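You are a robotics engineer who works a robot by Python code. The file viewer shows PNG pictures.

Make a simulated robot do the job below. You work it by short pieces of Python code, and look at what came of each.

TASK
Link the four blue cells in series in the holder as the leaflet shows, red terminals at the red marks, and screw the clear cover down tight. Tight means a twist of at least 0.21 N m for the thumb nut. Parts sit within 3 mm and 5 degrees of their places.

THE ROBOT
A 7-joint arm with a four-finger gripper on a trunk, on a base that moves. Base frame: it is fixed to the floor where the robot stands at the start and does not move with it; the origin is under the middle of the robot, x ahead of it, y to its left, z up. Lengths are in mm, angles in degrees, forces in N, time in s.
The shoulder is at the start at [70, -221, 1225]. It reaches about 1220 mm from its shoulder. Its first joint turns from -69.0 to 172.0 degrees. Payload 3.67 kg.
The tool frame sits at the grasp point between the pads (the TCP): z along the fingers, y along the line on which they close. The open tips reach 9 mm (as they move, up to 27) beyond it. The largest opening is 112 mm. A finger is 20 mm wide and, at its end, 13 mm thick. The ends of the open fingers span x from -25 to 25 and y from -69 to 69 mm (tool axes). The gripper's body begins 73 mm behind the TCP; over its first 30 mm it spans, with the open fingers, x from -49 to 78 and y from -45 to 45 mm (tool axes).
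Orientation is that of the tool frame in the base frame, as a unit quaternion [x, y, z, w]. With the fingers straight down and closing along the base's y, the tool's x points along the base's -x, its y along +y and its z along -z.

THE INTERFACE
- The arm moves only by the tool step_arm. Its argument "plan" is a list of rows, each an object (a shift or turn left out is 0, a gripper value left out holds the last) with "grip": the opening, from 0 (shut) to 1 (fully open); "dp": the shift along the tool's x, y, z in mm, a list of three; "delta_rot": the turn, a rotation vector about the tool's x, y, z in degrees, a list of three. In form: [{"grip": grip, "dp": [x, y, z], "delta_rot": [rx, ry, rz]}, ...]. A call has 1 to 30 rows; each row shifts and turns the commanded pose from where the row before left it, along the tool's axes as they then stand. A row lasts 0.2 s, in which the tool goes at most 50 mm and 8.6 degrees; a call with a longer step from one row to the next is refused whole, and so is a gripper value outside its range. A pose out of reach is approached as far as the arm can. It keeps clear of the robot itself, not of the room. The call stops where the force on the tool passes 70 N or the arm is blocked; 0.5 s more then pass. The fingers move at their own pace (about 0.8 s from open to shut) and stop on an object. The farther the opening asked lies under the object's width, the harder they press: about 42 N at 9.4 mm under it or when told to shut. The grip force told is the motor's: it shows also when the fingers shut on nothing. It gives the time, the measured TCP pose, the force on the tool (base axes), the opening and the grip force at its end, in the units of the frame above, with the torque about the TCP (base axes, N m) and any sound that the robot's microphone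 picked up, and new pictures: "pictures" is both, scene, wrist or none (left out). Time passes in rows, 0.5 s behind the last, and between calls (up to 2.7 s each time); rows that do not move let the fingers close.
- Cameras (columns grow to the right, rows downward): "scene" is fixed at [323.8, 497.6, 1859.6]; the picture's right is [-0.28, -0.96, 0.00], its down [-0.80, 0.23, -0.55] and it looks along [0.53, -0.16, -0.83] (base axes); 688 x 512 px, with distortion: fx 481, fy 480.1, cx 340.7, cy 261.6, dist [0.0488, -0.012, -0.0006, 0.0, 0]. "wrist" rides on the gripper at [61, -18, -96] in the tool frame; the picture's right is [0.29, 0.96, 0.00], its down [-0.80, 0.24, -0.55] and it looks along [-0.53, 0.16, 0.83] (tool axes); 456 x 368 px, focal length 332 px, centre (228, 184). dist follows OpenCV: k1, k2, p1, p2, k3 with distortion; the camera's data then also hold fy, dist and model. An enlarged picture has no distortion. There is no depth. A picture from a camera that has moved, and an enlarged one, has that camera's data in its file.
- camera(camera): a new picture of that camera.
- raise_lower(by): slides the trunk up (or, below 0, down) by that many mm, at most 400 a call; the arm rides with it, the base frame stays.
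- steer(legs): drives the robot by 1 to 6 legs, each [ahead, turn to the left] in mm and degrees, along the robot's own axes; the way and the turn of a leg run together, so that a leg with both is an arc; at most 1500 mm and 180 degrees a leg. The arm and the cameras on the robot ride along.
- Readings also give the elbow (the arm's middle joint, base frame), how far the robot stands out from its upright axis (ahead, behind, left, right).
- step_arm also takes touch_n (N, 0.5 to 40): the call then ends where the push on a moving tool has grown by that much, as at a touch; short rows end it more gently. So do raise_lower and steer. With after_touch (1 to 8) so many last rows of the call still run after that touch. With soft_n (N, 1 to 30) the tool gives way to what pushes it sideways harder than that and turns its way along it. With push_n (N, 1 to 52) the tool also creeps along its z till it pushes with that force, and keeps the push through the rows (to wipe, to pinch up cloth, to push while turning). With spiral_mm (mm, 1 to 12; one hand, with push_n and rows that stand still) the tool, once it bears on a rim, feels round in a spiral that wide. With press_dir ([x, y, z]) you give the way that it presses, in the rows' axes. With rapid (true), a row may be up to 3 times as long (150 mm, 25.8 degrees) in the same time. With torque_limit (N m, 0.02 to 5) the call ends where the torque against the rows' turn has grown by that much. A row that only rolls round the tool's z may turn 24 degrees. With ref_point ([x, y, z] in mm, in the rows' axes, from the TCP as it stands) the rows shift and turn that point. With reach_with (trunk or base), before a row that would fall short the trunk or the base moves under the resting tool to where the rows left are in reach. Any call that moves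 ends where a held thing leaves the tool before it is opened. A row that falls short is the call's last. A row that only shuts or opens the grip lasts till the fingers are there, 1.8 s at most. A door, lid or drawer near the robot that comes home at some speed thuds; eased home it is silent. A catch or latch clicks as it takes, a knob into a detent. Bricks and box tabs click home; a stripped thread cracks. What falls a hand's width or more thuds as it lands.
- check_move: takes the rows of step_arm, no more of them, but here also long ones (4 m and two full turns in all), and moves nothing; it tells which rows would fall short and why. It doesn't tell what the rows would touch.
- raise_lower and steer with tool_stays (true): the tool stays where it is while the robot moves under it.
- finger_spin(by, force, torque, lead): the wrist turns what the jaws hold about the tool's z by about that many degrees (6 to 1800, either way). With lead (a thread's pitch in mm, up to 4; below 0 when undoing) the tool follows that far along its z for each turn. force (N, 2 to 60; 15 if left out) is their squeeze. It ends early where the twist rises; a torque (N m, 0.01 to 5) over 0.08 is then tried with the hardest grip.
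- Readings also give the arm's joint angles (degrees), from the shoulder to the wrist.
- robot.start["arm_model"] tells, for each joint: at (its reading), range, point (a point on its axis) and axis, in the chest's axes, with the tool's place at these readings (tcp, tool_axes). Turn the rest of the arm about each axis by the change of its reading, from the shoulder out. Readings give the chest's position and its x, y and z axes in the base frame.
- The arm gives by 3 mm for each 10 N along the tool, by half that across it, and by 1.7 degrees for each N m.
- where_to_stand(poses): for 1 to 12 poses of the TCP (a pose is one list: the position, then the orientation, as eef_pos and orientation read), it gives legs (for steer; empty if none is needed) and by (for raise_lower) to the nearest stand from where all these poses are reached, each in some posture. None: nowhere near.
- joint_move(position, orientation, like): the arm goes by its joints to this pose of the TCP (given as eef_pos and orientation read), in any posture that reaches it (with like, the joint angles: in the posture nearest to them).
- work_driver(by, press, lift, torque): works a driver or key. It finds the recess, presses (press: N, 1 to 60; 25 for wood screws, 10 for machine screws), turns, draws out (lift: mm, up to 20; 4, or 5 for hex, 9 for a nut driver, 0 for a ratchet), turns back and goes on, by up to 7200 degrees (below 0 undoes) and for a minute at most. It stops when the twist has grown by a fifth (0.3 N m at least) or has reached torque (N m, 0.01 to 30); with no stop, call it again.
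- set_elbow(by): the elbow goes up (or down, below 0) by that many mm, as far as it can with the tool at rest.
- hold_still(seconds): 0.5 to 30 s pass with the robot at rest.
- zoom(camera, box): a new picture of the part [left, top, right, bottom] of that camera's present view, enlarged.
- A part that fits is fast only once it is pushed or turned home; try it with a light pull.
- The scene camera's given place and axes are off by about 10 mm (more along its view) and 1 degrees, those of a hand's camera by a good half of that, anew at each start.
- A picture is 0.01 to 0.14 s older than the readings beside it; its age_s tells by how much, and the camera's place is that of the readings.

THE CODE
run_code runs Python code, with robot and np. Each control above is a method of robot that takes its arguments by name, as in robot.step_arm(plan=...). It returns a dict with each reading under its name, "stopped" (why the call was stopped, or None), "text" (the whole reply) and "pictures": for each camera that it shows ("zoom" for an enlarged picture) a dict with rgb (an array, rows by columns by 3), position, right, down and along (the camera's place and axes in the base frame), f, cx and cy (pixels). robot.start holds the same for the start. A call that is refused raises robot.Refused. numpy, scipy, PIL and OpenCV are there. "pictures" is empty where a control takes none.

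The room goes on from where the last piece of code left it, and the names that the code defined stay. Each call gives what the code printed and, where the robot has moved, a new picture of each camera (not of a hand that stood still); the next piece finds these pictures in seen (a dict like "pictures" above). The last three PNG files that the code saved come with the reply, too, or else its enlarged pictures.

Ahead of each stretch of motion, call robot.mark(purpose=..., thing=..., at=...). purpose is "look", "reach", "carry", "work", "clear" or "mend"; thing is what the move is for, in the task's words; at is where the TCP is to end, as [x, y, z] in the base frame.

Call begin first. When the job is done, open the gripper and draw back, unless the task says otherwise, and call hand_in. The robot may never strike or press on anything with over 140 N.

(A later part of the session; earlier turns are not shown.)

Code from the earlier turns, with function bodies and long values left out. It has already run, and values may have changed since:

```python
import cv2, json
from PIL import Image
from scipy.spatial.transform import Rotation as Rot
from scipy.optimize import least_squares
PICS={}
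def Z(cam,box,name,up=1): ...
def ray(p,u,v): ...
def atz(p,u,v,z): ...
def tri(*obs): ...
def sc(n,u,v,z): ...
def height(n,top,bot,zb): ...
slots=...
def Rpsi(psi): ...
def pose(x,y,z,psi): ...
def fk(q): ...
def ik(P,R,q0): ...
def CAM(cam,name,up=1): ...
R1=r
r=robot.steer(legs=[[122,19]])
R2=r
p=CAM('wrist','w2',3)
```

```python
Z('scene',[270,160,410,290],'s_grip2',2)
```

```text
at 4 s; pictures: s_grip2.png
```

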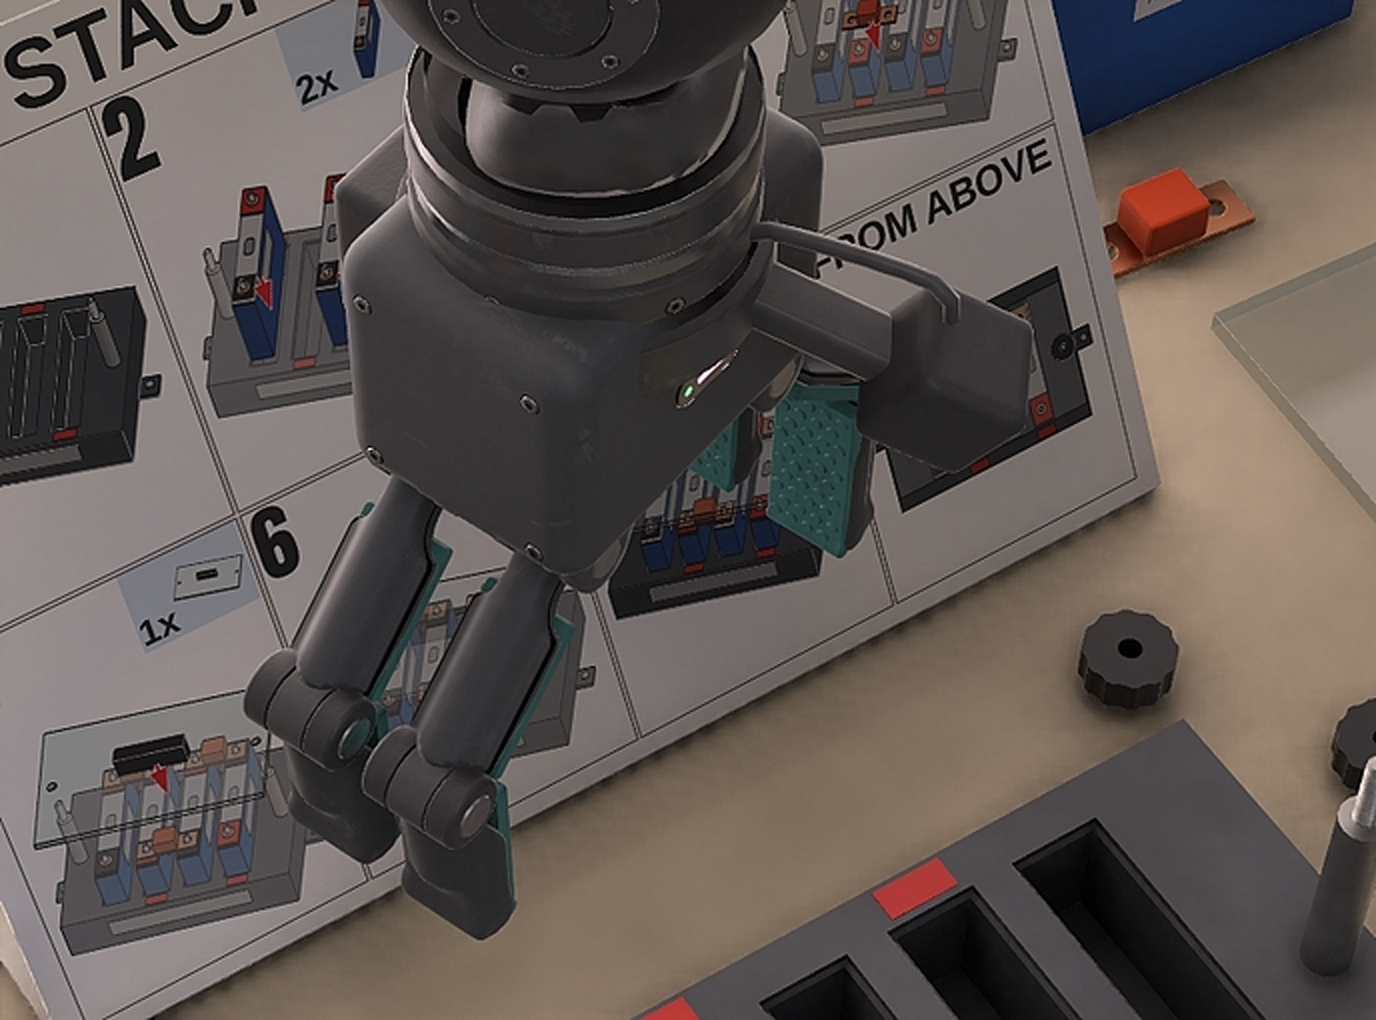

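```python
# nominal wrist mount
cn=np.array([61.,-18,-96])
def camR(p): 
    return Rot.from_matrix(np.array([p['right'],p['down'],p['along']]).T)
Rs=[Rot.from_quat(rr['orientation']).inv()*camR(PICS[n]) for rr,n in [(robot.start,'w0'),(R1,'w1'),(R2,'w2')]]
for x in Rs: print(x.as_matrix().T.round(4).tolist())
Rn=Rot.concatenate(Rs).mean()
ST={}; PST={}
def station(name,rr,pic,pics):
    p=PICS[pic]; Rc=camR(p)*Rn.inv(); Pc=p['position']-Rc.apply(cn)
    Re=Rot.from_quat(rr['orientation']); Pe=np.array(rr['eef_pos'])
    ST[name]=dict(P=(Pc+Pe)/2,R=Rot.concatenate([Rc,Re]).mean(),Pc=Pc,Pe=Pe,r=rr)
    for k in pics+[pic]: PST[k]=name
    for i in range(6): PAR.setdefault(f'{name}.{i}',0.); PRI[f'{name}.{i}']=(0,0.7 if i<3 else 0.1)
PAR={};PRI={};OBS=[]
for i in range(6):
    PAR[f'sc.{i}']=0.;PRI[f'sc.{i}']=(0,12 if i<3 else 1)
    PAR[f'wc.{i}']=0.;PRI[f'wc.{i}']=(0,5 if i<3 else 0.6)
PAR['sc.f']=0.;PRI['sc.f']=(0,0.3);PAR['wc.f']=0.;PRI['wc.f']=(0,0.3)
station('t0',robot.start,'w0',['w_cov','w_hold','w_far','w0_fl','w0_fr','w0_h2','s_grip0'])
station('t1',R1,'w1',['w1_a','w1_b','w1_c','s_grip1'])
station('t2',R2,'w2',['w2_a','w2_b','w2_c','s_grip2'])
def rv(P,n): return cv2.Rodrigues(np.radians([P[n+'.3'],P[n+'.4'],P[n+'.5']]))[0]
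def tv(P,n): return np.array([P[n+'.0'],P[n+'.1'],P[n+'.2']])
def toolpose(P,s):
    S=ST[s]
    if 'M' not in S: S['M']=S['R'].as_matrix()
    return S['P']+tv(P,s), rv(P,s)@S['M']
Mn=Rn.as_matrix(); Ms=camR(PICS['s0']).as_matrix(); Ps=PICS['s0']['position']
def campose(P,pic):
    p=PICS[pic]
    if p['cam']=='scene': return Ps+tv(P,'sc'), rv(P,'sc')@Ms, p['f']*(1+P['sc.f']/100)
    t,M=toolpose(P,PST[pic])
    return t+M@(cn+tv(P,'wc')), M@rv(P,'wc')@Mn, p['f']*(1+P['wc.f']/100)
def proj(pic,X,P=None,cp=None):
    o,M,f=cp if cp is not None else campose(P or PAR,pic); p=PICS[pic]
    c=(np.asarray(X,float)-o)@M
    return np.stack([p['cx']+f*c[...,0]/c[...,2],p['cy']+f*c[...,1]/c[...,2]],-1)
def cray(pic,u,v):
    o,M,f=campose(PAR,pic);p=PICS[pic]
    d=M@np.array([(u-p['cx'])/f,(v-p['cy'])/f,1]);return o,d/np.linalg.norm(d)
def cz(pic,u,v,z):
    o,d=cray(pic,u,v);return o+d*(z-o[2])/d[2]
def ctri(*obs):
    A=np.zeros((3,3));b=np.zeros(3);R=[]
    for p,u,v in obs:
        o,d=cray(p,u,v);M=np.eye(3)-np.outer(d,d);A+=M;b+=M@o;R.append((M,o))
    X=np.linalg.solve(A,b)
    return X,[round(float(np.linalg.norm(M@(X-o))),2) for M,o in R]
def body(P,n,a,b,z):
    t=np.radians(P[n+'.t']);c,s=np.cos(t),np.sin(t)
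    return np.array([P[n+'.x']+c*a-s*b,P[n+'.y']+s*a+c*b,P['zt']+z])
def newbody(n,x,y,t): PAR.update({n+'.x':float(x),n+'.y':float(y),n+'.t':float(t)})
def ob(pic,frame,expr,u,v,s=1.5):
    OBS.append((pic,frame,expr,compile(expr,'e','eval'),np.array([u,v],float),s))
PAR.update(zt=870.,hh=50.,ha=90.,hb=126.,pit=44.5,sa=74.5,sb=15.2,ma0=77.,ma1=88.,mb=12.,pb=110.,psh=120.,ptip=146.,ct=54.,cw=94.,cs=106.,cv=90.,lt=3.,nh=16.,ka=125.,kb=72.,kt=6.,la=33.,lb=11.)
newbody('H',795,264,16.6);newbody('A',710,449,-161);newbody('B',670,499,-163);newbody('C',827,571,106);newbody('D',1211,57,-75)
newbody('L1',725,622,79);newbody('L2',967,631,16);newbody('L3',1137,89,102);newbody('K',1004,-20,15);newbody('N1',925,94,0);newbody('N2',979,160,0)
PRI['N1.t']=(0,1);PRI['N2.t']=(0,1)
def hc(pic,a,b,u,v,z='hh'): ob(pic,'H',f'({a}*ha,{b}*hb,{z})',u,v)
def sl(pic,i,a,b,u,v): ob(pic,'H',f'({a}*sa,{2.5-i}*pit+{b}*sb,hh)',u,v)
def mk(pic,i,a,b,u,v): ob(pic,'H',f'({1 if i%2 else -1}*ma{a},{2.5-i}*pit+{b}*mb,hh+0.2)',u,v)
# scene
for (a,b),q in zip([(-1,1),(-1,-1),(1,-1),(1,1)],[(513,929),(1242,482),(867,51),(166,432)]): hc('s_hold',a,b,*q)
hc('s_hold',-1,1,505,998,'0');hc('s_hold',-1,-1,1206,565,'0')
for i,s in enumerate(slots):
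    for (a,b),q in zip([(1,1),(1,-1),(-1,-1),(-1,1)],s): sl('s_hold',i+1,a,b,*q)
for i,qs in {1:[(310,361),(378,323),(397,348),(328,387)],3:[(563,224),(628,188),(648,212),(583,248)]}.items():
    for (a,b),q in zip([(1,1),(1,-1),(0,-1),(0,1)],qs): mk('s_hold',i,a,b,*q)
for i,qs in {2:[(766,720),(836,678),(858,709),(788,751)],4:[(1022,566),(1088,526),(1111,554),(1045,595)]}.items():
    for (a,b),q in zip([(0,1),(0,-1),(1,-1),(1,1)],qs): mk('s_hold',i,a,b,*q)
ob('s_hold','H','(0,pb,ptip)',385,475);ob('s_hold','H','(0,pb,psh)',384,522);ob('s_hold','H','(0,-pb,ptip)',1059,95);ob('s_hold','H','(0,-pb,psh)',1046,147)
for n,pic,q in [('A','s_cells',[(912,507),(646,130),(911,485),(644,106),(776,320)]),('B','s_cells',[(724,750),(474,342),(722,732),(470,319),(597,546)]),('C','s_left',[(488,457),(864,260),(481,438),(860,239),(682,364)]),
  ('A','w2_b',[(737,72),(271,654),(760,79),(277,678),(483,377)]),('B','w2_b',[(1131,201),(610,739),(1164,214),(625,762),(845,480)]),('C','w2_c',[(1067,805),(538,456),(1078,848),(539,495),(810,623)])]:
    for e,uv in zip(['(ct,0,cw)','(-ct,0,cw)','(ct,0,cs)','(-ct,0,cs)','(0,0,cv)'],q): ob(pic,n,e,*uv)
ob('s_left','L1','(pit/2,0,lt)',528,895);ob('s_left','L1','(-pit/2,0,lt)',698,881);ob('s_left','L2','(-pit/2,0,lt)',488,204)
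ob('w2_b','L1','(-pit/2,0,lt)',694,861);ob('w2_c','L2','(-pit/2,0,lt)',405,839)
ob('s_left','L1','(la,-lb,lt)',490,859);ob('s_left','L1','(-la,-lb,lt)',740,840);ob('s_left','L1','(-la,lb,lt)',739,916);ob('s_left','L1','(la,lb,lt)',486,936)
ob('s_left','L2','(la,lb,lt)',382,85);ob('s_left','L2','(la,-lb,lt)',446,55);ob('s_left','L2','(-la,-lb,lt)',537,214);ob('s_left','L2','(-la,lb,lt)',471,245)
ob('w2_c','L2','(la,-lb,lt)',205,975);ob('w2_c','L2','(la,lb,lt)',286,1023);ob('w2_b','L1','(la,-lb,lt)',709,1070);ob('w2_b','L1','(la,lb,lt)',796,1037)
ob('s_far','D','(ct,0,cw)',840,198);ob('s_far','D','(-ct,0,cw)',444,370);ob('s_far','D','(0,0,cv)',642,294)
ob('s_far','L3','(-pit/2,0,lt)',660,796);ob('w_far','L3','(-pit/2,0,lt)',451,317);ob('w_far','L3','(pit/2,0,lt)',607,322)
for e,a,b in [('(-ka,-kb,kt)',(592,359),(139,59)),('(-ka,kb,kt)',(368,473),(701,76)),('(ka,kb,kt)',(90,147),(647,683)),('(ka,-kb,kt)',(303,52),(194,672)),('(-pb,0,kt)',(465,395),(421,108)),('(pb,0,kt)',(211,114),(421,649))]:
    ob('s_cov','K',e,*a,s=1.2);ob('w_cov','K',e,*b,s=2)
ob('w1_c','K','(-pb,0,kt)',210,129);ob('w1_c','K','(-ka,kb,kt)',612,207,s=2)
ob('s_hold','N1','(0,0,nh)',1064,69);ob('s_grip2','N2','(0,0,nh)',1130,648)
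ob('w0_h2','N1','(0,0,nh)',209,486);ob('w0_h2','N2','(0,0,nh)',327,630);ob('w1_c','N1','(0,0,nh)',816,634);ob('w1_c','N2','(0,0,nh)',970,961)
# wrist 0
hc('w0_h2',-1,-1,514,145);hc('w0_h2',-1,-1,470,56,'0');hc('w0_h2',1,-1,427,606)
sl('w0_fr',4,-1,-1,329,136);sl('w0_fr',4,-1,1,464,132);sl('w0_fr',3,-1,-1,526,132);sl('w0_fr',2,-1,1,862,127)
for i,qs in {4:[(347,129),(455,127),(465,85),(357,86)],2:[(749,123),(854,121),(869,79),(763,80)]}.items():
    for (a,b),q in zip([(0,-1),(0,1),(1,1),(1,-1)],qs): mk('w0_fr',i,a,b,*q)
# wrist 1
hc('w1_a',-1,-1,529,106);hc('w1_a',-1,-1,544,65,'0');hc('w1_a',1,-1,316,907);hc('w1_b',-1,1,1102,286);hc('w1_b',1,1,623,1048)
for pic,i,qs in [('w1_a',4,[(727,266),(878,316),(644,940),(519,906)]),('w1_a',3,[(946,339),(1090,387),(825,990),(705,957)]),('w1_b',2,[(447,156),(609,210),(270,886),(132,848)]),('w1_b',1,[(683,237),(839,289),(468,941),(335,905)])]:
    for (a,b),q in zip([(-1,-1),(-1,1),(1,1),(1,-1)],qs): sl(pic,i,a,b,*q)
for pic,i,qs in [('w1_a',4,[(750,259),(867,298),(887,243),(769,204)]),('w1_a',3,[(713,971),(809,997),(794,1034),(699,1007)]),('w1_b',2,[(475,151),(601,193),(629,132),(501,89)]),('w1_b',1,[(344,920),(448,949),(427,989),(324,960)])]:
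    for (a,b),q in zip([(0,-1),(0,1),(1,1),(1,-1)],qs): mk(pic,i,a,b,*q)
ob('w1_a','H','(0,-pb,ptip)',436,790);ob('w1_a','H','(0,-pb,psh)',451,723);ob('w1_b','H','(0,pb,ptip)',957,979);ob('w1_b','H','(0,pb,psh)',899,887)
# wrist 2
hc('w2_a',1,1,774,763);sl('w2_a',1,1,-1,382,351);sl('w2_a',1,1,1,575,492);sl('w2_a',2,1,-1,82,131);sl('w2_a',2,1,1,290,283)
for (a,b),q in zip([(0,-1),(0,1),(1,1),(1,-1)],[(395,384),(543,492),(503,555),(356,449)]): mk('w2_a',1,a,b,*q)
ob('w2_a','H','(0,pb,ptip)',1052,286);ob('w2_a','H','(0,pb,psh)',1053,243)
# gripper features (tool frame)
PAR.update(g1x=22.,g1y=45.,g1z=-125.,g2x=22.,g2y=45.,g2z=-82.,g0=0.,f1=24.5,f2=5.5,fy=56.5,fz=9.)
PRI.update(g0=(0,0.5),f1=(24.5,1),f2=(5.5,1),fy=(56.5,0.7),fz=(8.5,1))
for pic,qs in {'s_grip0':[(1043,282),(1182,447),(915,437),(1044,599)],'s_grip1':[(513,294),(657,422),(460,447),(596,572)],'s_grip2':[(362,304),(529,404),(375,455),(534,552)]}.items():
    for e,q in zip(['(g0-g1x,g1y,g1z)','(g0+g1x,g1y,g1z)','(g0-g2x,g2y,g2z)','(g0+g2x,g2y,g2z)'],qs): ob(pic,'T',e,*q)
for pic,qs in {'s_grip0':[(1220,815),(1157,739)],'s_grip1':[(826,685),(762,627)],'s_grip2':[(840,557),(769,514)],'w0_fl':[(420,92),(402,311)]}.items():
    for e,q in zip(['(f1,-fy,fz)','(f2,-fy,fz)'],qs): ob(pic,'T',e,*q,s=3 if pic[0]=='s' else 7)
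ob('w0_fl','T','(-f2,-fy,fz)',389,405,s=7)
for e,q in [('(f1,fy,fz)',(614,82)),('(f2,fy,fz)',(435,340)),('(-f2,fy,fz)',(353,450)),('(-f1,fy,fz)',(208,659))]: ob('w0_fr','T',e,*q,s=8)
def point(P,o):
    loc=eval(o[3],{},P)
    if o[1]=='T':
        t,M=toolpose(P,PST[o[0]]);return t+M@np.array(loc,float)
    if o[1]=='W': return np.array(loc,float)
    return body(P,o[1],*loc)
def solve(keys=None,obs=None,verbose=True):
    global SD
    keys=list(keys or PAR.keys()); obs=obs or OBS
    pk=[k for k in keys if k in PRI]
    def res(x):
        P=dict(PAR);P.update(zip(keys,x));cp={};out=[]
        for o in obs:
            if o[0] not in cp: cp[o[0]]=campose(P,o[0])
            out.append((proj(o[0],point(P,o),cp=cp[o[0]])-o[4])/o[5])
        return np.r_[np.concatenate(out),[(P[k]-PRI[k][0])/PRI[k][1] for k in pk]]
    s=least_squares(res,[PAR[k] for k in keys],loss='soft_l1',f_scale=2.5,x_scale='jac')
    PAR.update(zip(keys,map(float,s.x)))
    SD=dict(zip(keys,np.sqrt(np.diag(np.linalg.pinv(s.jac.T@s.jac)))))
    rr=s.fun[:2*len(obs)].reshape(-1,2)
    if verbose:
        print('rms',np.sqrt((rr**2).mean()).round(2))
        for o,e in zip(obs,rr):
            if np.abs(e).max()>2.2: print('  out',o[0],o[1],o[2],(e*o[5]).round(1))
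def show(keys=None): print('; '.join(f'{k}={PAR[k]:.2f}±{SD.get(k,0):.2f}' for k in (keys or PAR)))
solve();show()
```

```text
[[0.2858, 0.9583, -0.0022], [-0.798, 0.2367, -0.5542], [-0.5306, 0.1601, 0.8324]]
[[0.2891, 0.9573, 0.0027], [-0.7953, 0.2417, -0.5559], [-0.5328, 0.1586, 0.8313]]
[[0.2886, 0.9574, 0.0032], [-0.7952, 0.2416, -0.5562], [-0.5333, 0.158, 0.8311]]
rms 0.54
sc.0=-5.93±1.55; wc.0=7.15±0.65; sc.1=-0.21±1.47; wc.1=-9.26±0.35; sc.2=5.77±2.30; wc.2=0.62±1.34; sc.3=-1.09±0.06; wc.3=0.17±0.07; sc.4=-0.35±0.05; wc.4=0.35±0.07; sc.5=1.30±0.10; wc.5=-0.10±0.10; sc.f=-0.15±0.22; wc.f=-0.12±0.17; t0.0=0.05±0.60; t0.1=-0.05±0.63; t0.2=-0.19±0.50; t0.3=0.01±0.07; t0.4=0.05±0.06; t0.5=-0.03±0.07; t1.0=-0.48±0.44; t1.1=0.15±0.43; t1.2=0.11±0.45; t1.3=0.01±0.06; t1.4=-0.02±0.06; t1.5=0.10±0.07; t2.0=0.44±0.62; t2.1=-0.10±0.63; t2.2=0.06±0.49; t2.3=0.00±0.07; t2.4=-0.01±0.06; t2.5=-0.05±0.07; zt=859.10±1.83; hh=52.25±0.62; ha=92.00±0.24; hb=129.99±0.31; pit=46.12±0.11; sa=76.48±0.19; sb=15.70±0.06; ma0=79.14±0.21; ma1=90.18±0.23; mb=12.23±0.06; pb=114.19±0.28; psh=124.92±0.74; ptip=151.71±0.76; ct=56.16±0.15; cw=94.37±0.76; cs=105.93±0.77; cv=90.43±0.78; lt=1.96±0.79; nh=15.25±0.87; ka=128.04±0.41; kb=75.99±0.29; kt=5.98±0.84; la=33.90±0.18; lb=10.85±0.12; H.x=806.00±0.75; H.y=253.77±0.68; H.t=17.91±0.10; A.x=719.76±0.78; A.y=439.22±0.94; A.t=-160.16±0.15; B.x=676.93±0.82; B.y=489.95±1.04; B.t=-162.20±0.15; C.x=834.89±1.01; C.y=566.78±1.27; C.t=107.99±0.16; D.x=1252.02±1.86; D.y=44.63±1.20; D.t=-73.29±0.32; L1.x=728.98±1.01; L1.y=614.64±1.38; L1.t=80.02±0.27; L2.x=976.12±1.33; L2.y=629.43±1.57; L2.t=17.22±0.28; L3.x=1173.37±1.72; L3.y=76.42±1.09; L3.t=103.42±1.11; K.x=1022.32±1.31; K.y=-32.29±0.93; K.t=14.72±0.13; N1.x=934.04±1.12; N1.y=84.24±0.77; N1.t=-0.00±1.00; N2.x=988.81±1.22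; N2.y=152.79±0.84; N2.t=-0.00±1.00; g1x=18.99±0.13; g1y=41.51±1.10; g1z=-129.09±1.44; g2x=19.01±0.13; g2y=41.51±1.08; g2z=-87.06±1.45; g0=0.05±0.46; f1=24.71±0.33; f2=5.10±0.28; fy=55.87±0.50; fz=8.51±0.98
at 4 s; pictures: none, as the robot has not moved
```

```python
t,M=toolpose(PAR,'t2'); CMD=dict(P=t.copy(),R=Rot.from_matrix(M),g=1.0)
def psi_of(R):
    x=R.apply([-1,0,0]);return np.degrees(np.arctan2(x[1],x[0]))
def mkrows(wps,v=42,w=8.0,grip=None,gat=0.0,blend=45,acc=14,endv=0,tilt=None):
    P0=CMD['P'];R0=CMD['R'];ps0=psi_of(R0)
    W=[np.r_[P0,ps0]]+[np.array(x,float) for x in wps]
    k=v/w;S=np.array([1,1,1,k])
    pts=[W[0]]
    for i in range(1,len(W)-1):
        a,b,c=W[i-1],W[i],W[i+1]
        la=np.linalg.norm((b-a)*S);lb=np.linalg.norm((c-b)*S)
        bl=blend[i-1] if hasattr(blend,'__len__') else blend
        ra=min(bl,la*(0.5 if i>1 else 0.9));rb=min(bl,lb*(0.5 if i<len(W)-2 else 0.9))
        p0=b+(a-b)*ra/la;p2=b+(c-b)*rb/lb
        for s in np.linspace(0,1,15): pts.append((1-s)**2*p0+2*s*(1-s)*b+s*s*p2)
    pts.append(W[-1]);pts=np.array(pts)
    d=np.diff(pts,axis=0);ds=np.maximum(np.linalg.norm(d[:,:3],axis=1),np.abs(d[:,3])*k)+1e-9
    cs=np.r_[0,np.cumsum(ds)];L=cs[-1]
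    n=1
    while True:
        i=np.arange(n);sp=np.minimum(np.minimum((i+0.7)*acc,(n-i-0.3)*acc+endv),v)
        if sp.sum()>=L:break
        n+=1
    ss=np.cumsum(sp)/sp.sum()*L
    Q=np.stack([np.interp(ss,cs,pts[:,j]) for j in range(4)],1)
    e0=(Rpsi(ps0).inv()*R0).as_rotvec();e1=np.radians(tilt) if tilt is not None else np.zeros(3)
    rows=[];P=P0;R=R0
    for j,(q,s) in enumerate(zip(Q,ss)):
        Rq=Rpsi(q[3])*Rot.from_rotvec(e0+(e1-e0)*s/L)
        row=dict(dp=[float(x) for x in R.inv().apply(q[:3]-P)],delta_rot=[float(x) for x in (R.inv()*Rq).as_rotvec(degrees=True)])
        if grip is not None and s/L>=gat: row['grip']=float(grip)/112
        rows.append(row);P=q[:3];R=Rq
    return rows,P,R
def brief(r):
    R=Rot.from_quat(r['orientation'])
    print('stop:',r['stopped'],'| pos',r['eef_pos'],'psi %.2f'%psi_of(R),'tilt',(Rpsi(psi_of(R)).inv()*R).as_rotvec(degrees=True)[:2],'| cmd',CMD['P'],'| F',r['contact_force'],'M',r['moment'],'| w',r['gripper_width'],r['gripper_force'],'| q',r['joint angles'])
    known=('clock','eef_pos','orientation','contact_force','moment','gripper_','joint angles','elbow','trunk travel','robot x','stands out','chest ')
    for l in r['text'].split('\n'):
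        if not l.startswith(known): print('   >',l)
def go(wps,pre=[],post=[],kw={},**a):
    global LR
    rows,P,R=mkrows(wps,**a);rows=pre+rows+post
    for i in range(0,len(rows),30):
        r=robot.step_arm(plan=rows[i:i+30],**kw)
        if r['stopped']:break
    if r['stopped'] or 'push_n' in kw or 'soft_n' in kw: CMD['P']=np.array(r['eef_pos']);CMD['R']=R if 'soft_n' not in kw else Rot.from_quat(r['orientation'])
    else: CMD['P']=P;CMD['R']=R
    LR=r;brief(r);return r
def chk(wps,**a):
    rows,P,R=mkrows(wps,**a);print(len(rows),robot.check_move(plan=rows[:30])['text'])
wp=[(832,560,1110,98),(834.9,566.8,1035,108)]
chk(wp,grip=50)
robot.mark(purpose='reach',thing='first blue cell',at=[835,567,953])
r=go(wp,grip=50)
CAM('wrist','w3',3);station('t3',r,'w3',[]);print(ST['t3']['Pc'])
```

```text
12 every row is in reach
stop: None | pos [834.5, 567.4, 1032.7] psi 107.98 tilt [0.11 0.35] | cmd [ 834.9  566.8 1035. ] | F [-0.4, -0.4, -0.2] M [0.0, 0.01, 0.01] | w 49.8 0.0 | q [128.9, 6.7, 35.1, 91.9, -40.4, -52.3, -22.7]
   > joints allow a turn about the tool's z of: [140.0, -160.0]
[ 834.83  566.62 1034.37]
at 7 s; pictures: scene, wrist, w3.png
```

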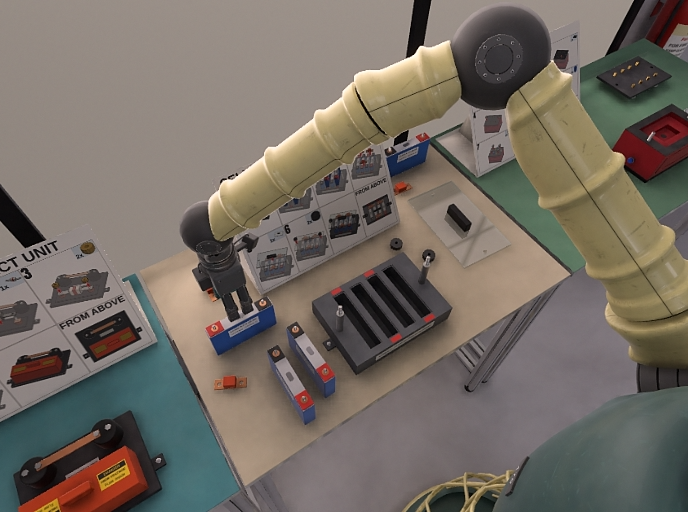

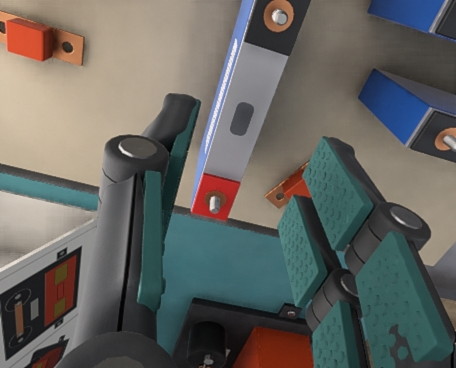

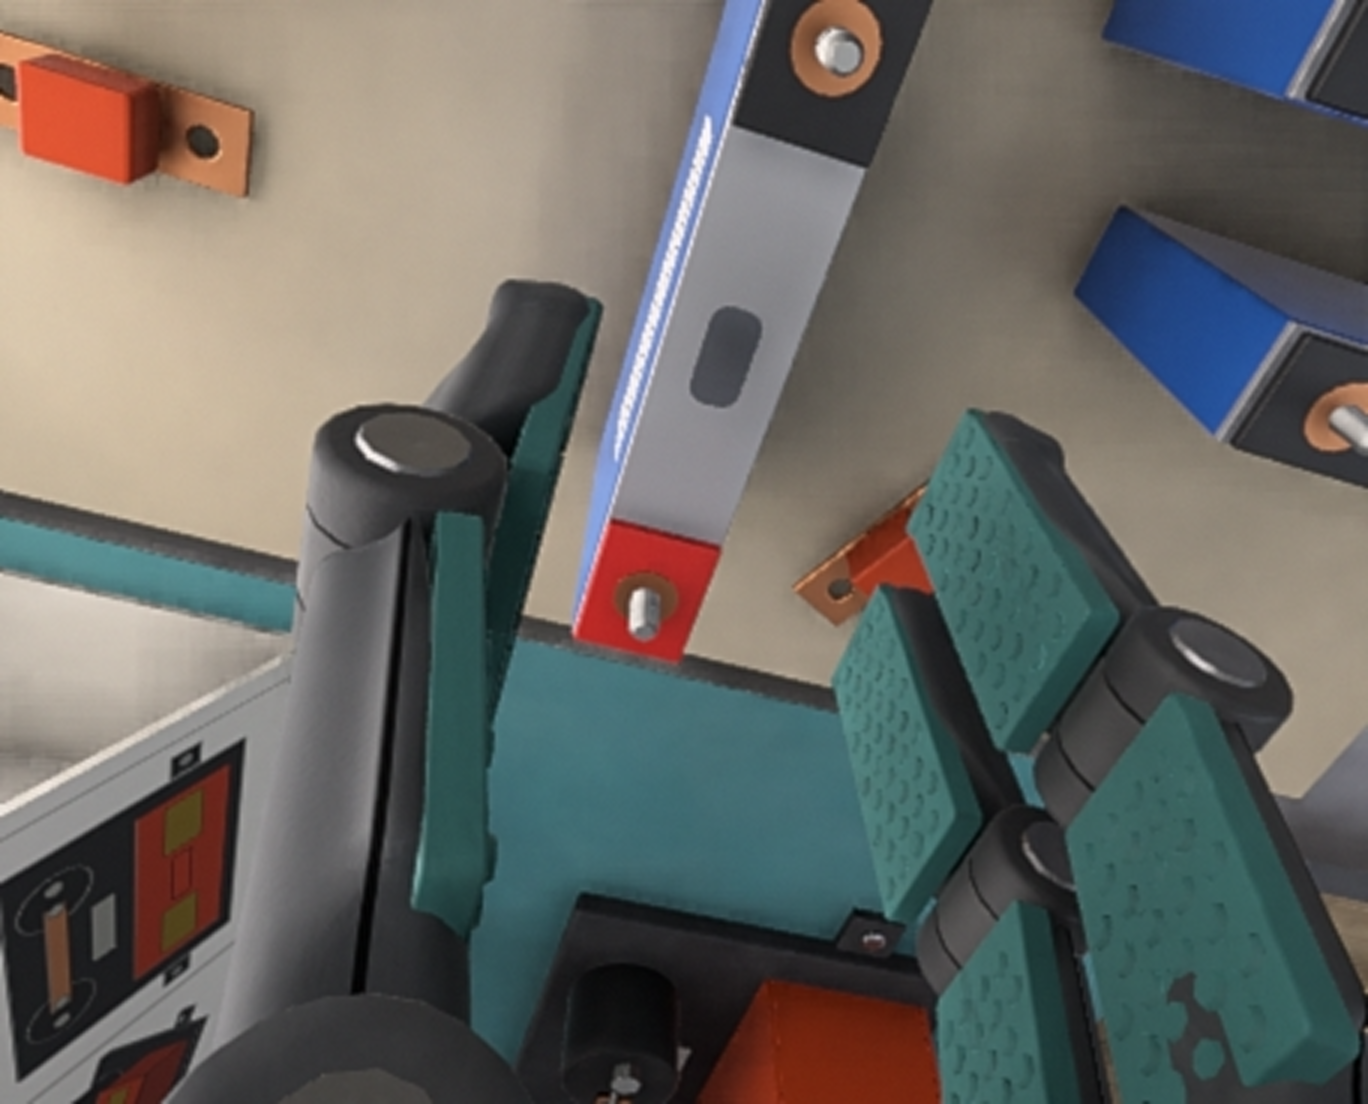

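```python
CE=['(ct,0,cw)','(-ct,0,cw)','(ct,0,cs)','(-ct,0,cs)','(0,0,cv)']
for e,uv in zip(CE,[(645,596),(836,47),(645,629),(843,56),(726,357)]):
    ob('w3','C',e,*uv);print(proj('w3',point(PAR,OBS[-1])),uv)
ob('w3','L2','(-pit/2,0,lt)',203,142);ob('w3','L2','(-la,-lb,lt)',251,109);ob('w3','L2','(-la,lb,lt)',245,197)
ob('w3','L1','(pit/2,0,lt)',841,589);ob('w3','L1','(la,lb,lt)',838,626)
PAR.update(fz50=25.,fy50=25.);PRI['fy50']=(24.9,0.5)
for e,q in [('(f1,-fy50,fz50)',(603,302)),('(f1,fy50,fz50)',(969,408)),('(f2,fy50,fz50)',(906,529)),('(-f2,fy50,fz50)',(878,587)),('(-f1,fy50,fz50)',(832,677))]: ob('w3','T',e,*q,s=3)
solve();show()
PST['s_grip3']='t3';Z('scene',[185,245,285,355],'s_grip3',2)
for q in [(1076,293),(1121,207)]: print(cz('w3',*q,PAR['zt']))
for q in [(1216,436),(1292,322)]: print(cz('w3',*q,PAR['zt']+PAR['cv']))
```

```text
[641.19 599.01] (645, 596)
[828.85  46.27] (836, 47)
[639.06 631.45] (645, 629)
[838.17  55.3 ] (843, 56)
[719.74 357.93] (726, 357)
rms 0.55
sc.0=-6.25±1.40; wc.0=7.50±0.54; sc.1=-0.75±1.28; wc.1=-9.34±0.28; sc.2=5.26±2.11; wc.2=0.23±1.24; sc.3=-1.10±0.05; wc.3=0.17±0.07; sc.4=-0.37±0.05; wc.4=0.32±0.07; sc.5=1.31±0.09; wc.5=-0.12±0.09; sc.f=-0.13±0.22; wc.f=-0.06±0.15; t0.0=0.12±0.58; t0.1=-0.03±0.60; t0.2=-0.23±0.49; t0.3=0.01±0.07; t0.4=0.06±0.06; t0.5=-0.04±0.06; t1.0=-0.57±0.42; t1.1=0.09±0.41; t1.2=0.02±0.42; t1.3=-0.00±0.06; t1.4=-0.01±0.06; t1.5=0.09±0.06; t2.0=0.21±0.46; t2.1=-0.26±0.45; t2.2=-0.14±0.43; t2.3=-0.02±0.06; t2.4=-0.01±0.06; t2.5=-0.06±0.06; zt=859.72±1.50; hh=52.19±0.61; ha=91.91±0.18; hb=129.86±0.22; pit=46.08±0.08; sa=76.41±0.13; sb=15.68±0.06; ma0=79.07±0.15; ma1=90.10±0.16; mb=12.22±0.05; pb=114.09±0.20; psh=124.75±0.71; ptip=151.50±0.71; ct=56.07±0.10; cw=94.16±0.74; cs=105.69±0.74; cv=90.24±0.75; lt=1.90±0.76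; nh=15.23±0.87; ka=127.94±0.34; kb=75.92±0.25; kt=5.97±0.83; la=33.81±0.15; lb=10.89±0.11; H.x=805.68±0.47; H.y=253.49±0.51; H.t=17.93±0.09; A.x=719.47±0.47; A.y=438.73±0.56; A.t=-160.14±0.14; B.x=676.67±0.51; B.y=489.38±0.60; B.t=-162.18±0.14; C.x=834.45±0.58; C.y=566.20±0.74; C.t=108.02±0.13; D.x=1251.54±1.31; D.y=44.58±1.08; D.t=-73.28±0.32; L1.x=728.65±0.65; L1.y=613.94±0.79; L1.t=80.07±0.26; L2.x=975.66±0.77; L2.y=628.77±0.98; L2.t=17.38±0.26; L3.x=1172.89±1.22; L3.y=76.39±0.99; L3.t=103.40±1.10; K.x=1021.93±0.99; K.y=-32.25±0.86; K.t=14.74±0.12; N1.x=933.68±0.85; N1.y=84.16±0.71; N1.t=0.00±1.00; N2.x=988.38±0.89; N2.y=152.66±0.74; N2.t=-0.00±1.00; g1x=19.00±0.12; g1y=41.00±0.96; g1z=-128.71±1.38; g2x=19.01±0.13; g2y=41.03±0.94; g2z=-86.72±1.40; g0=0.08±0.45; f1=24.77±0.26; f2=5.18±0.22; fy=56.08±0.42; fz=8.53±0.98; t3.0=0.24±0.60; t3.1=0.20±0.58; t3.2=0.34±0.53; t3.3=0.04±0.09; t3.4=0.02±0.09; t3.5=0.04±0.08; fz50=25.94±1.13; fy50=25.02±0.25
[742.02 523.26 859.72]
[749.54 500.3  859.72]
[743.86 523.6  949.96]
[751.31 499.97 949.96]
at 7 s; pictures: s_grip3.png
```

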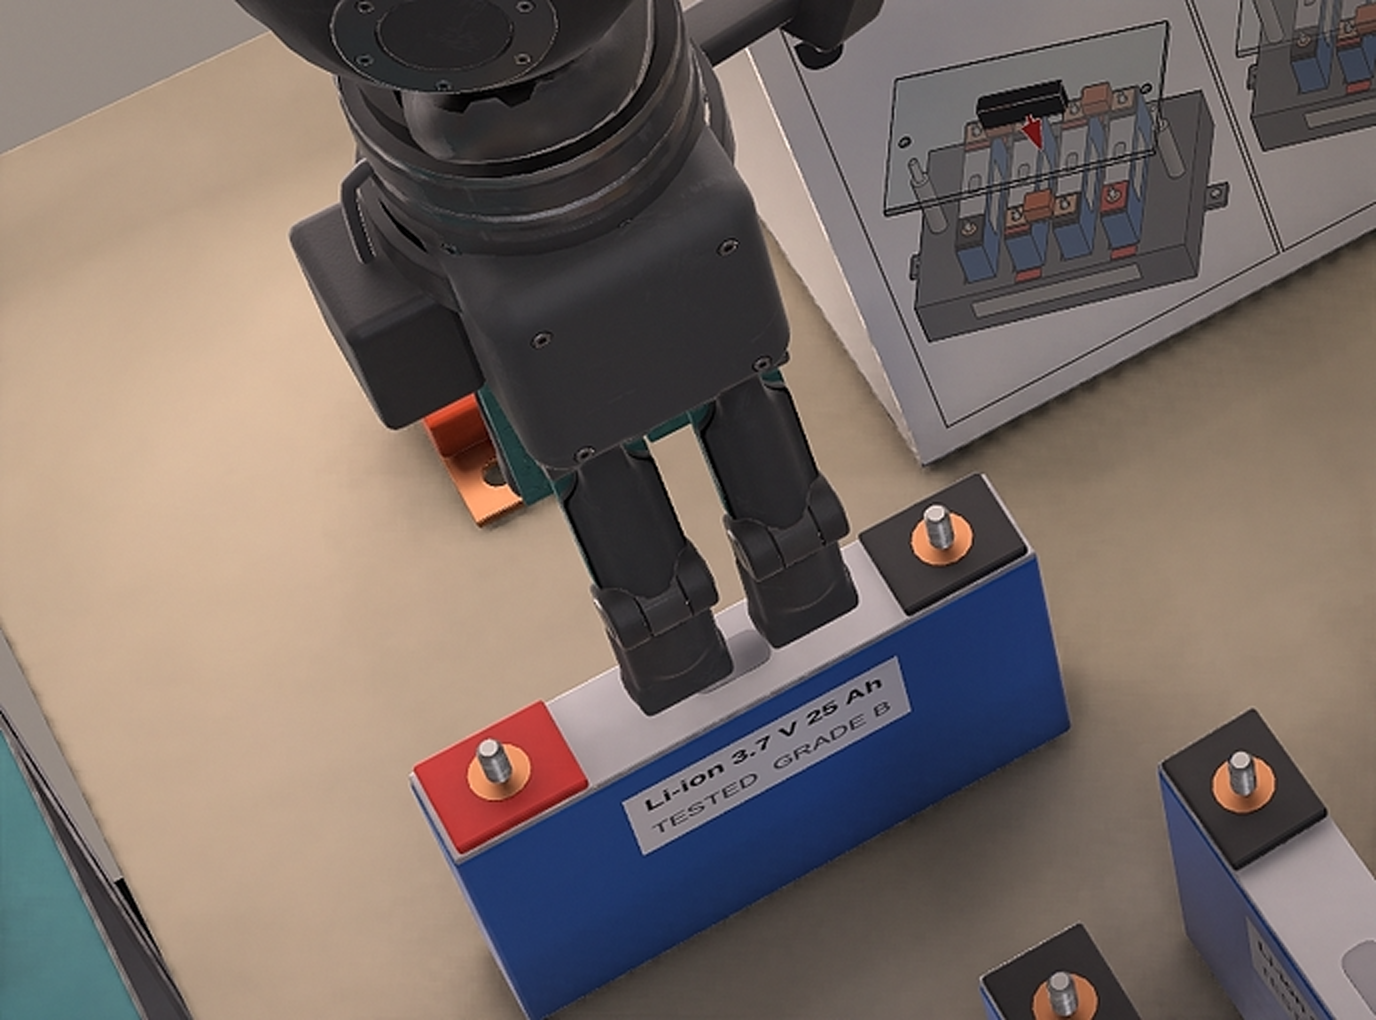

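```python
GE=['(g0-g1x,g1y,g1z)','(g0+g1x,g1y,g1z)','(g0-g2x,g2y,g2z)','(g0+g2x,g2y,g2z)']
for e,q in zip(GE,[(541,340),(728,247),(586,455),(762,364)]): ob('s_grip3','T',e,*q)
solve()
def tp(s):
    t,M=toolpose(PAR,s);R=Rot.from_matrix(M);ps=psi_of(R)
    print(s,t,'psi %.2f'%ps,'tilt',(Rpsi(ps).inv()*R).as_rotvec(degrees=True)[:2],'cmd',CMD['P'],'%.2f'%psi_of(CMD['R']));return t,M
tp('t3');show(['zt','C.x','C.y','C.t','H.x','H.y','H.t','wc.0','wc.1','wc.2'])
r=go([(PAR['C.x'],PAR['C.y'],953,108)],v=30,acc=10,post=[dict(grip=0)])
r=robot.hold_still(seconds=0.5) if r['gripper_force']<20 else r
CAM('wrist','w4',3);station('t4',r,'w4',['s_grip4']);print(ST['t4']['Pc']);Z('scene',[190,260,290,360],'s_grip4',2)
```

```text
rms 0.55
t3 [ 834.79  567.18 1033.77] psi 107.92 tilt [0.08 0.39] cmd [ 834.9  566.8 1035. ] 108.00
zt=859.96±1.44; C.x=834.53±0.57; C.y=566.00±0.67; C.t=107.99±0.13; H.x=805.65±0.46; H.y=253.38±0.47; H.t=17.90±0.08; wc.0=7.68±0.45; wc.1=-9.36±0.27; wc.2=-0.02±1.18
stop: None | pos [835.2, 565.3, 952.4] psi 107.73 tilt [0.09 0.51] | cmd [834.53 566.   953.  ] | F [-1.1, -1.5, 2.3] M [-0.51, -0.24, -0.09] | w 26.2 41.7 | q [123.9, 4.4, 31.9, 91.9, -42.1, -45.8, -21.6]
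   > joints allow a turn about the tool's z of: [140.0, -160.0]
[834.6  567.28 952.21]
at 9 s; pictures: scene, wrist, w4.png, s_grip4.png
```

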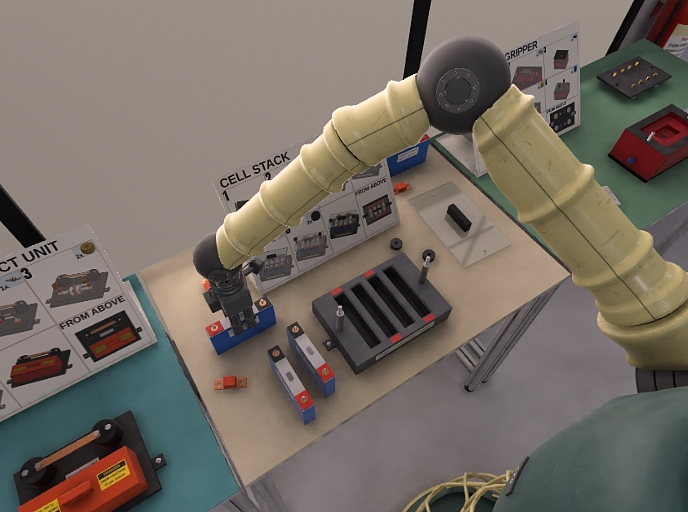

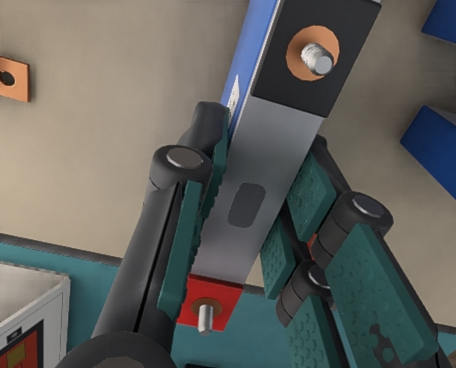

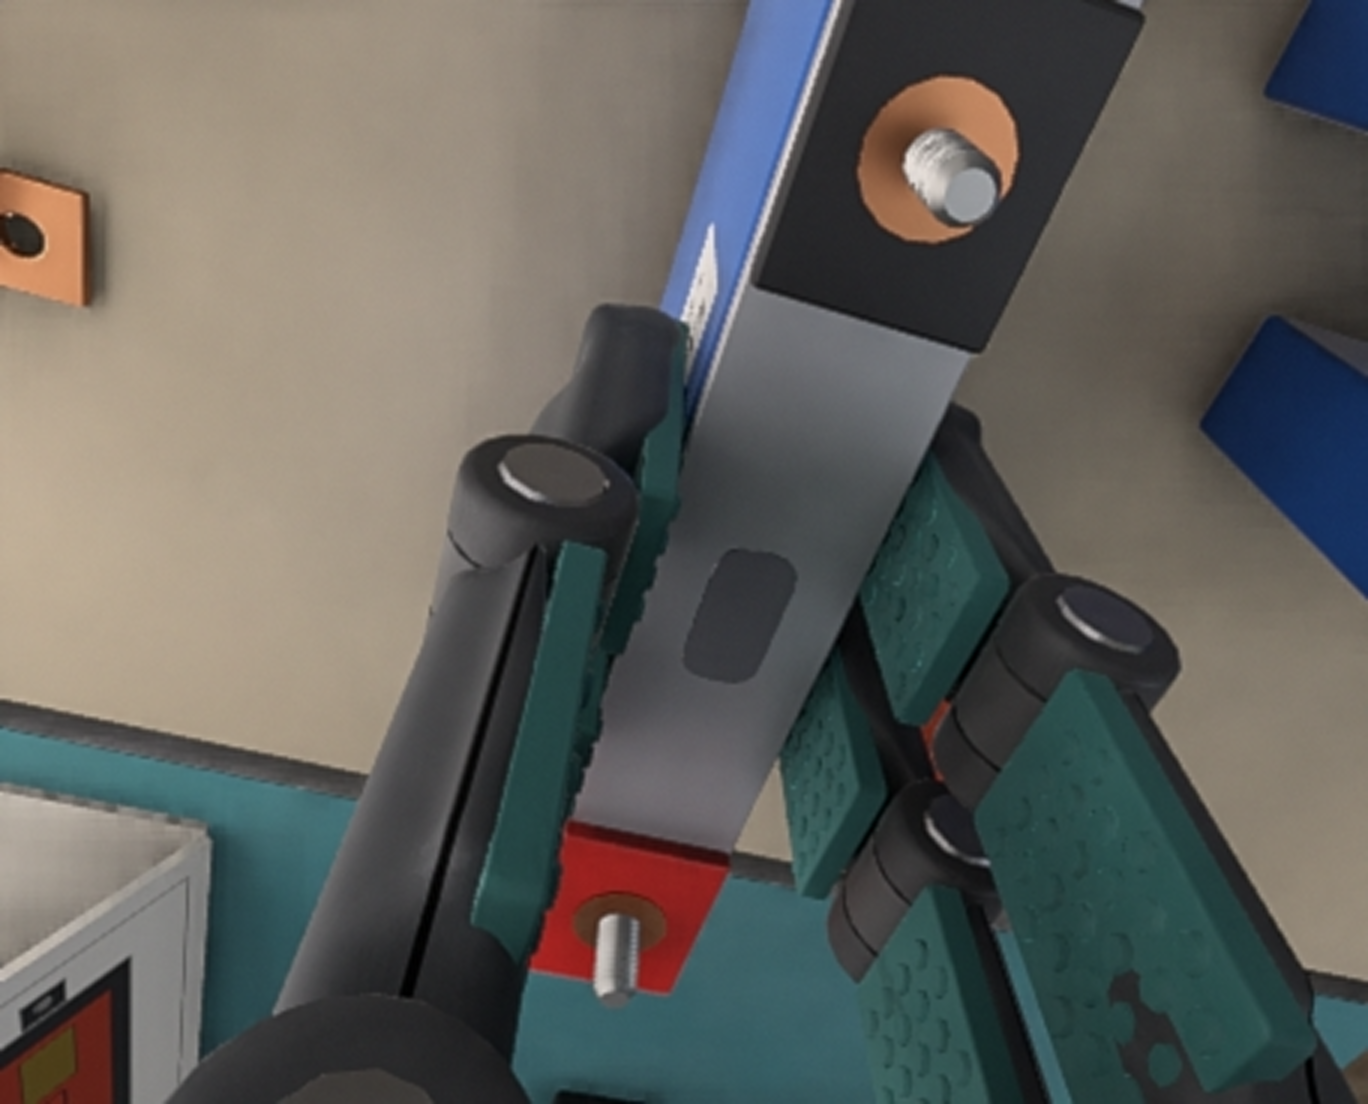

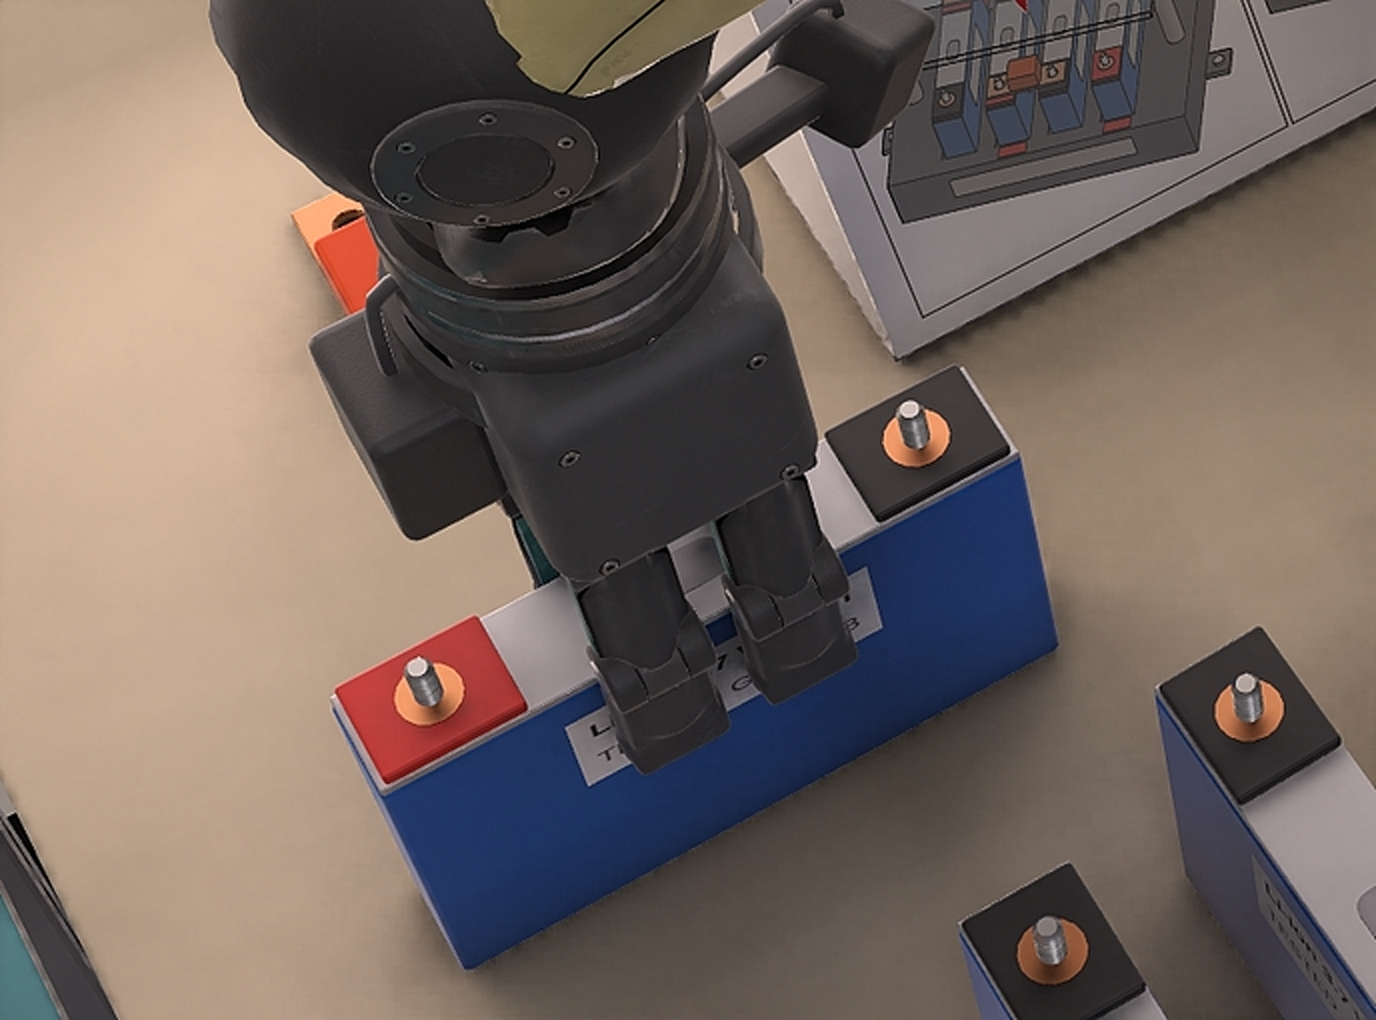

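```python
def tray(pic,u,v):
    p=PICS[pic];f=p['f']*(1+PAR['wc.f']/100)
    return cn+tv(PAR,'wc'), rv(PAR,'wc')@Mn@np.array([(u-p['cx'])/f,(v-p['cy'])/f,1])
def tpl(pic,u,v,ax,val):
    o,d=tray(pic,u,v);return o+d*(val-o[ax])/d[ax]
def tproj(pic,X):
    return proj(pic,X,cp=(cn+tv(PAR,'wc'),rv(PAR,'wc')@Mn,PICS[pic]['f']*(1+PAR['wc.f']/100)))
for q in [(686,324),(600,307),(583,345),(570,385),(540,415),(460,470),(550,436),(637,505),(1040,575),(1178,660),(978,418),(1000,490),(1050,570)]: print(q,tpl('w4',*q,0,24.5))
def inhand(pic,locs,uvs,x0,pri=(3,3,3,1,1,2)):
    # object frame: a along -x tool, b along +y tool, z up
    F=np.diag([-1.,1,-1]);locs=np.array(locs,float);x0=np.array(x0,float)
    def f(x):
        X=x[:3]+Rot.from_rotvec(x[3:],degrees=True).apply(locs@F)
        return np.r_[((tproj(pic,X)-np.array(uvs))/1.5).ravel(),(x-x0)/np.array(pri)]
    s=least_squares(f,x0);print('inhand',s.x,'res',s.fun[:-6].round(1));return s.x
def cellloc(): return [(PAR['ct'],0,PAR['cw']-PAR['cv']),(-PAR['ct'],0,PAR['cw']-PAR['cv']),(PAR['ct'],0,PAR['cs']-PAR['cv']),(-PAR['ct'],0,PAR['cs']-PAR['cv']),(0,0,0)]
x=inhand('w4',cellloc(),[(620,923),(938,159),(616,997),(971,195),(739,617)],[0,0,2,0,0,0])
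print('post radius',np.linalg.norm(cz('w2_a',984,243,985)-cz('w2_a',1123,243,985))/2, 'stud',np.linalg.norm(cz('w1_a',414,785,1011)-cz('w1_a',461,785,1011))/2)
def H(a,b,z=0): return body(PAR,'H',a,b,z)
S1=H(0,69);th=PAR['H.t']
wp=[(CMD['P'][0],CMD['P'][1],1060,108),(815,480,1135,70),(S1[0],S1[1],1135,th),(S1[0],S1[1],1016,th)]
chk(wp,blend=[50,50,30])
```

```text
(686, 324) [ 24.5  -14.2   27.75]
(600, 307) [ 24.5  -25.44  24.92]
(583, 345) [ 24.5  -26.41  11.55]
(570, 385) [ 24.5  -26.78   0.2 ]
(540, 415) [ 24.5  -28.89  -8.28]
(460, 470) [ 24.5  -34.02 -22.09]
(550, 436) [ 24.5  -27.47 -11.95]
(637, 505) [ 24.5  -18.63 -20.31]
(1040, 575) [ 24.5   23.02 -13.61]
(1178, 660) [ 24.5   34.44 -22.91]
(978, 418) [24.5  26.35 24.49]
(1000, 490) [24.5  23.63  3.87]
(1050, 570) [ 24.5   24.68 -12.02]
inhand [ 0.48 -0.31  0.58  0.52  0.18 -0.27] res [ 0.3  0.4  0.6  0.8  0.2 -0.9 -0.2 -1.  -0.9  0.8]
post radius 7.876671323805123 stud 4.052590676030325
19 every row is in reach
at 9 s; pictures: scene, wrist
```

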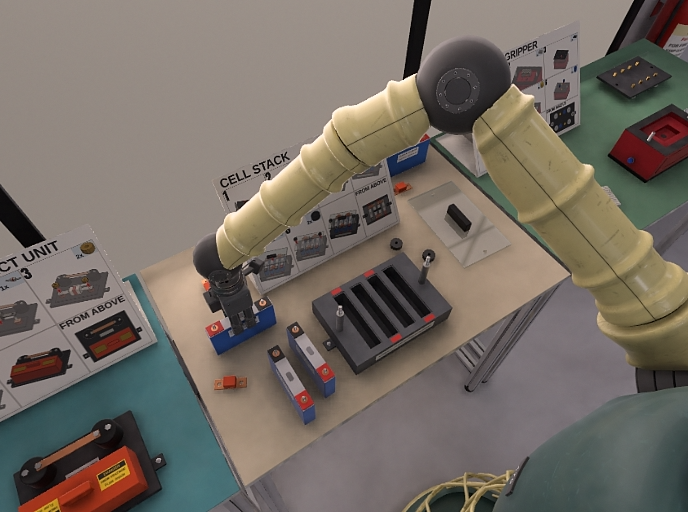

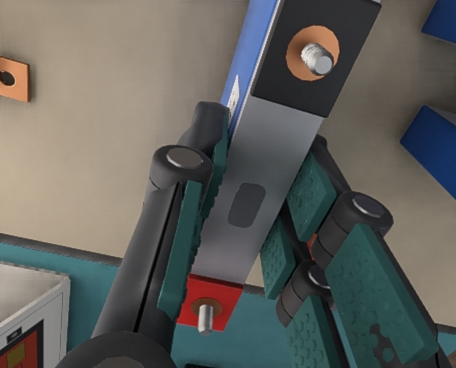

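```python
robot.mark(purpose='carry',thing='first blue cell',at=[float(S1[0]),float(S1[1]),962])
r=go(wp,blend=[50,50,30],post=[{},{}])
CAM('wrist','w5',3);station('t5',r,'w5',['s_grip5']);print(ST['t5']['Pc']);Z('scene',[295,245,415,370],'s_grip5',2)
```

```text
stop: stopped in row 7: the held thing left the tool; the commanded pose is now the measured one | pos [824.6, 516.4, 1101.3] psi 86.44 tilt [ 0.32 -0.01] | cmd [ 824.6  516.4 1101.3] | F [0.5, 0.5, -0.2] M [0.02, -0.01, 0.02] | w 0.2 30.8 | q [139.3, 7.6, 30.9, 99.0, -32.9, -51.6, -6.2]
   > joints allow a turn about the tool's z of: [110.0, -190.0]
   > heard: thud
   > stopped in row 7: the held thing left the tool; the commanded pose is now the measured one
[ 824.07  518.41 1102.07]
at 11 s; pictures: scene, wrist, w5.png, s_grip5.png
```

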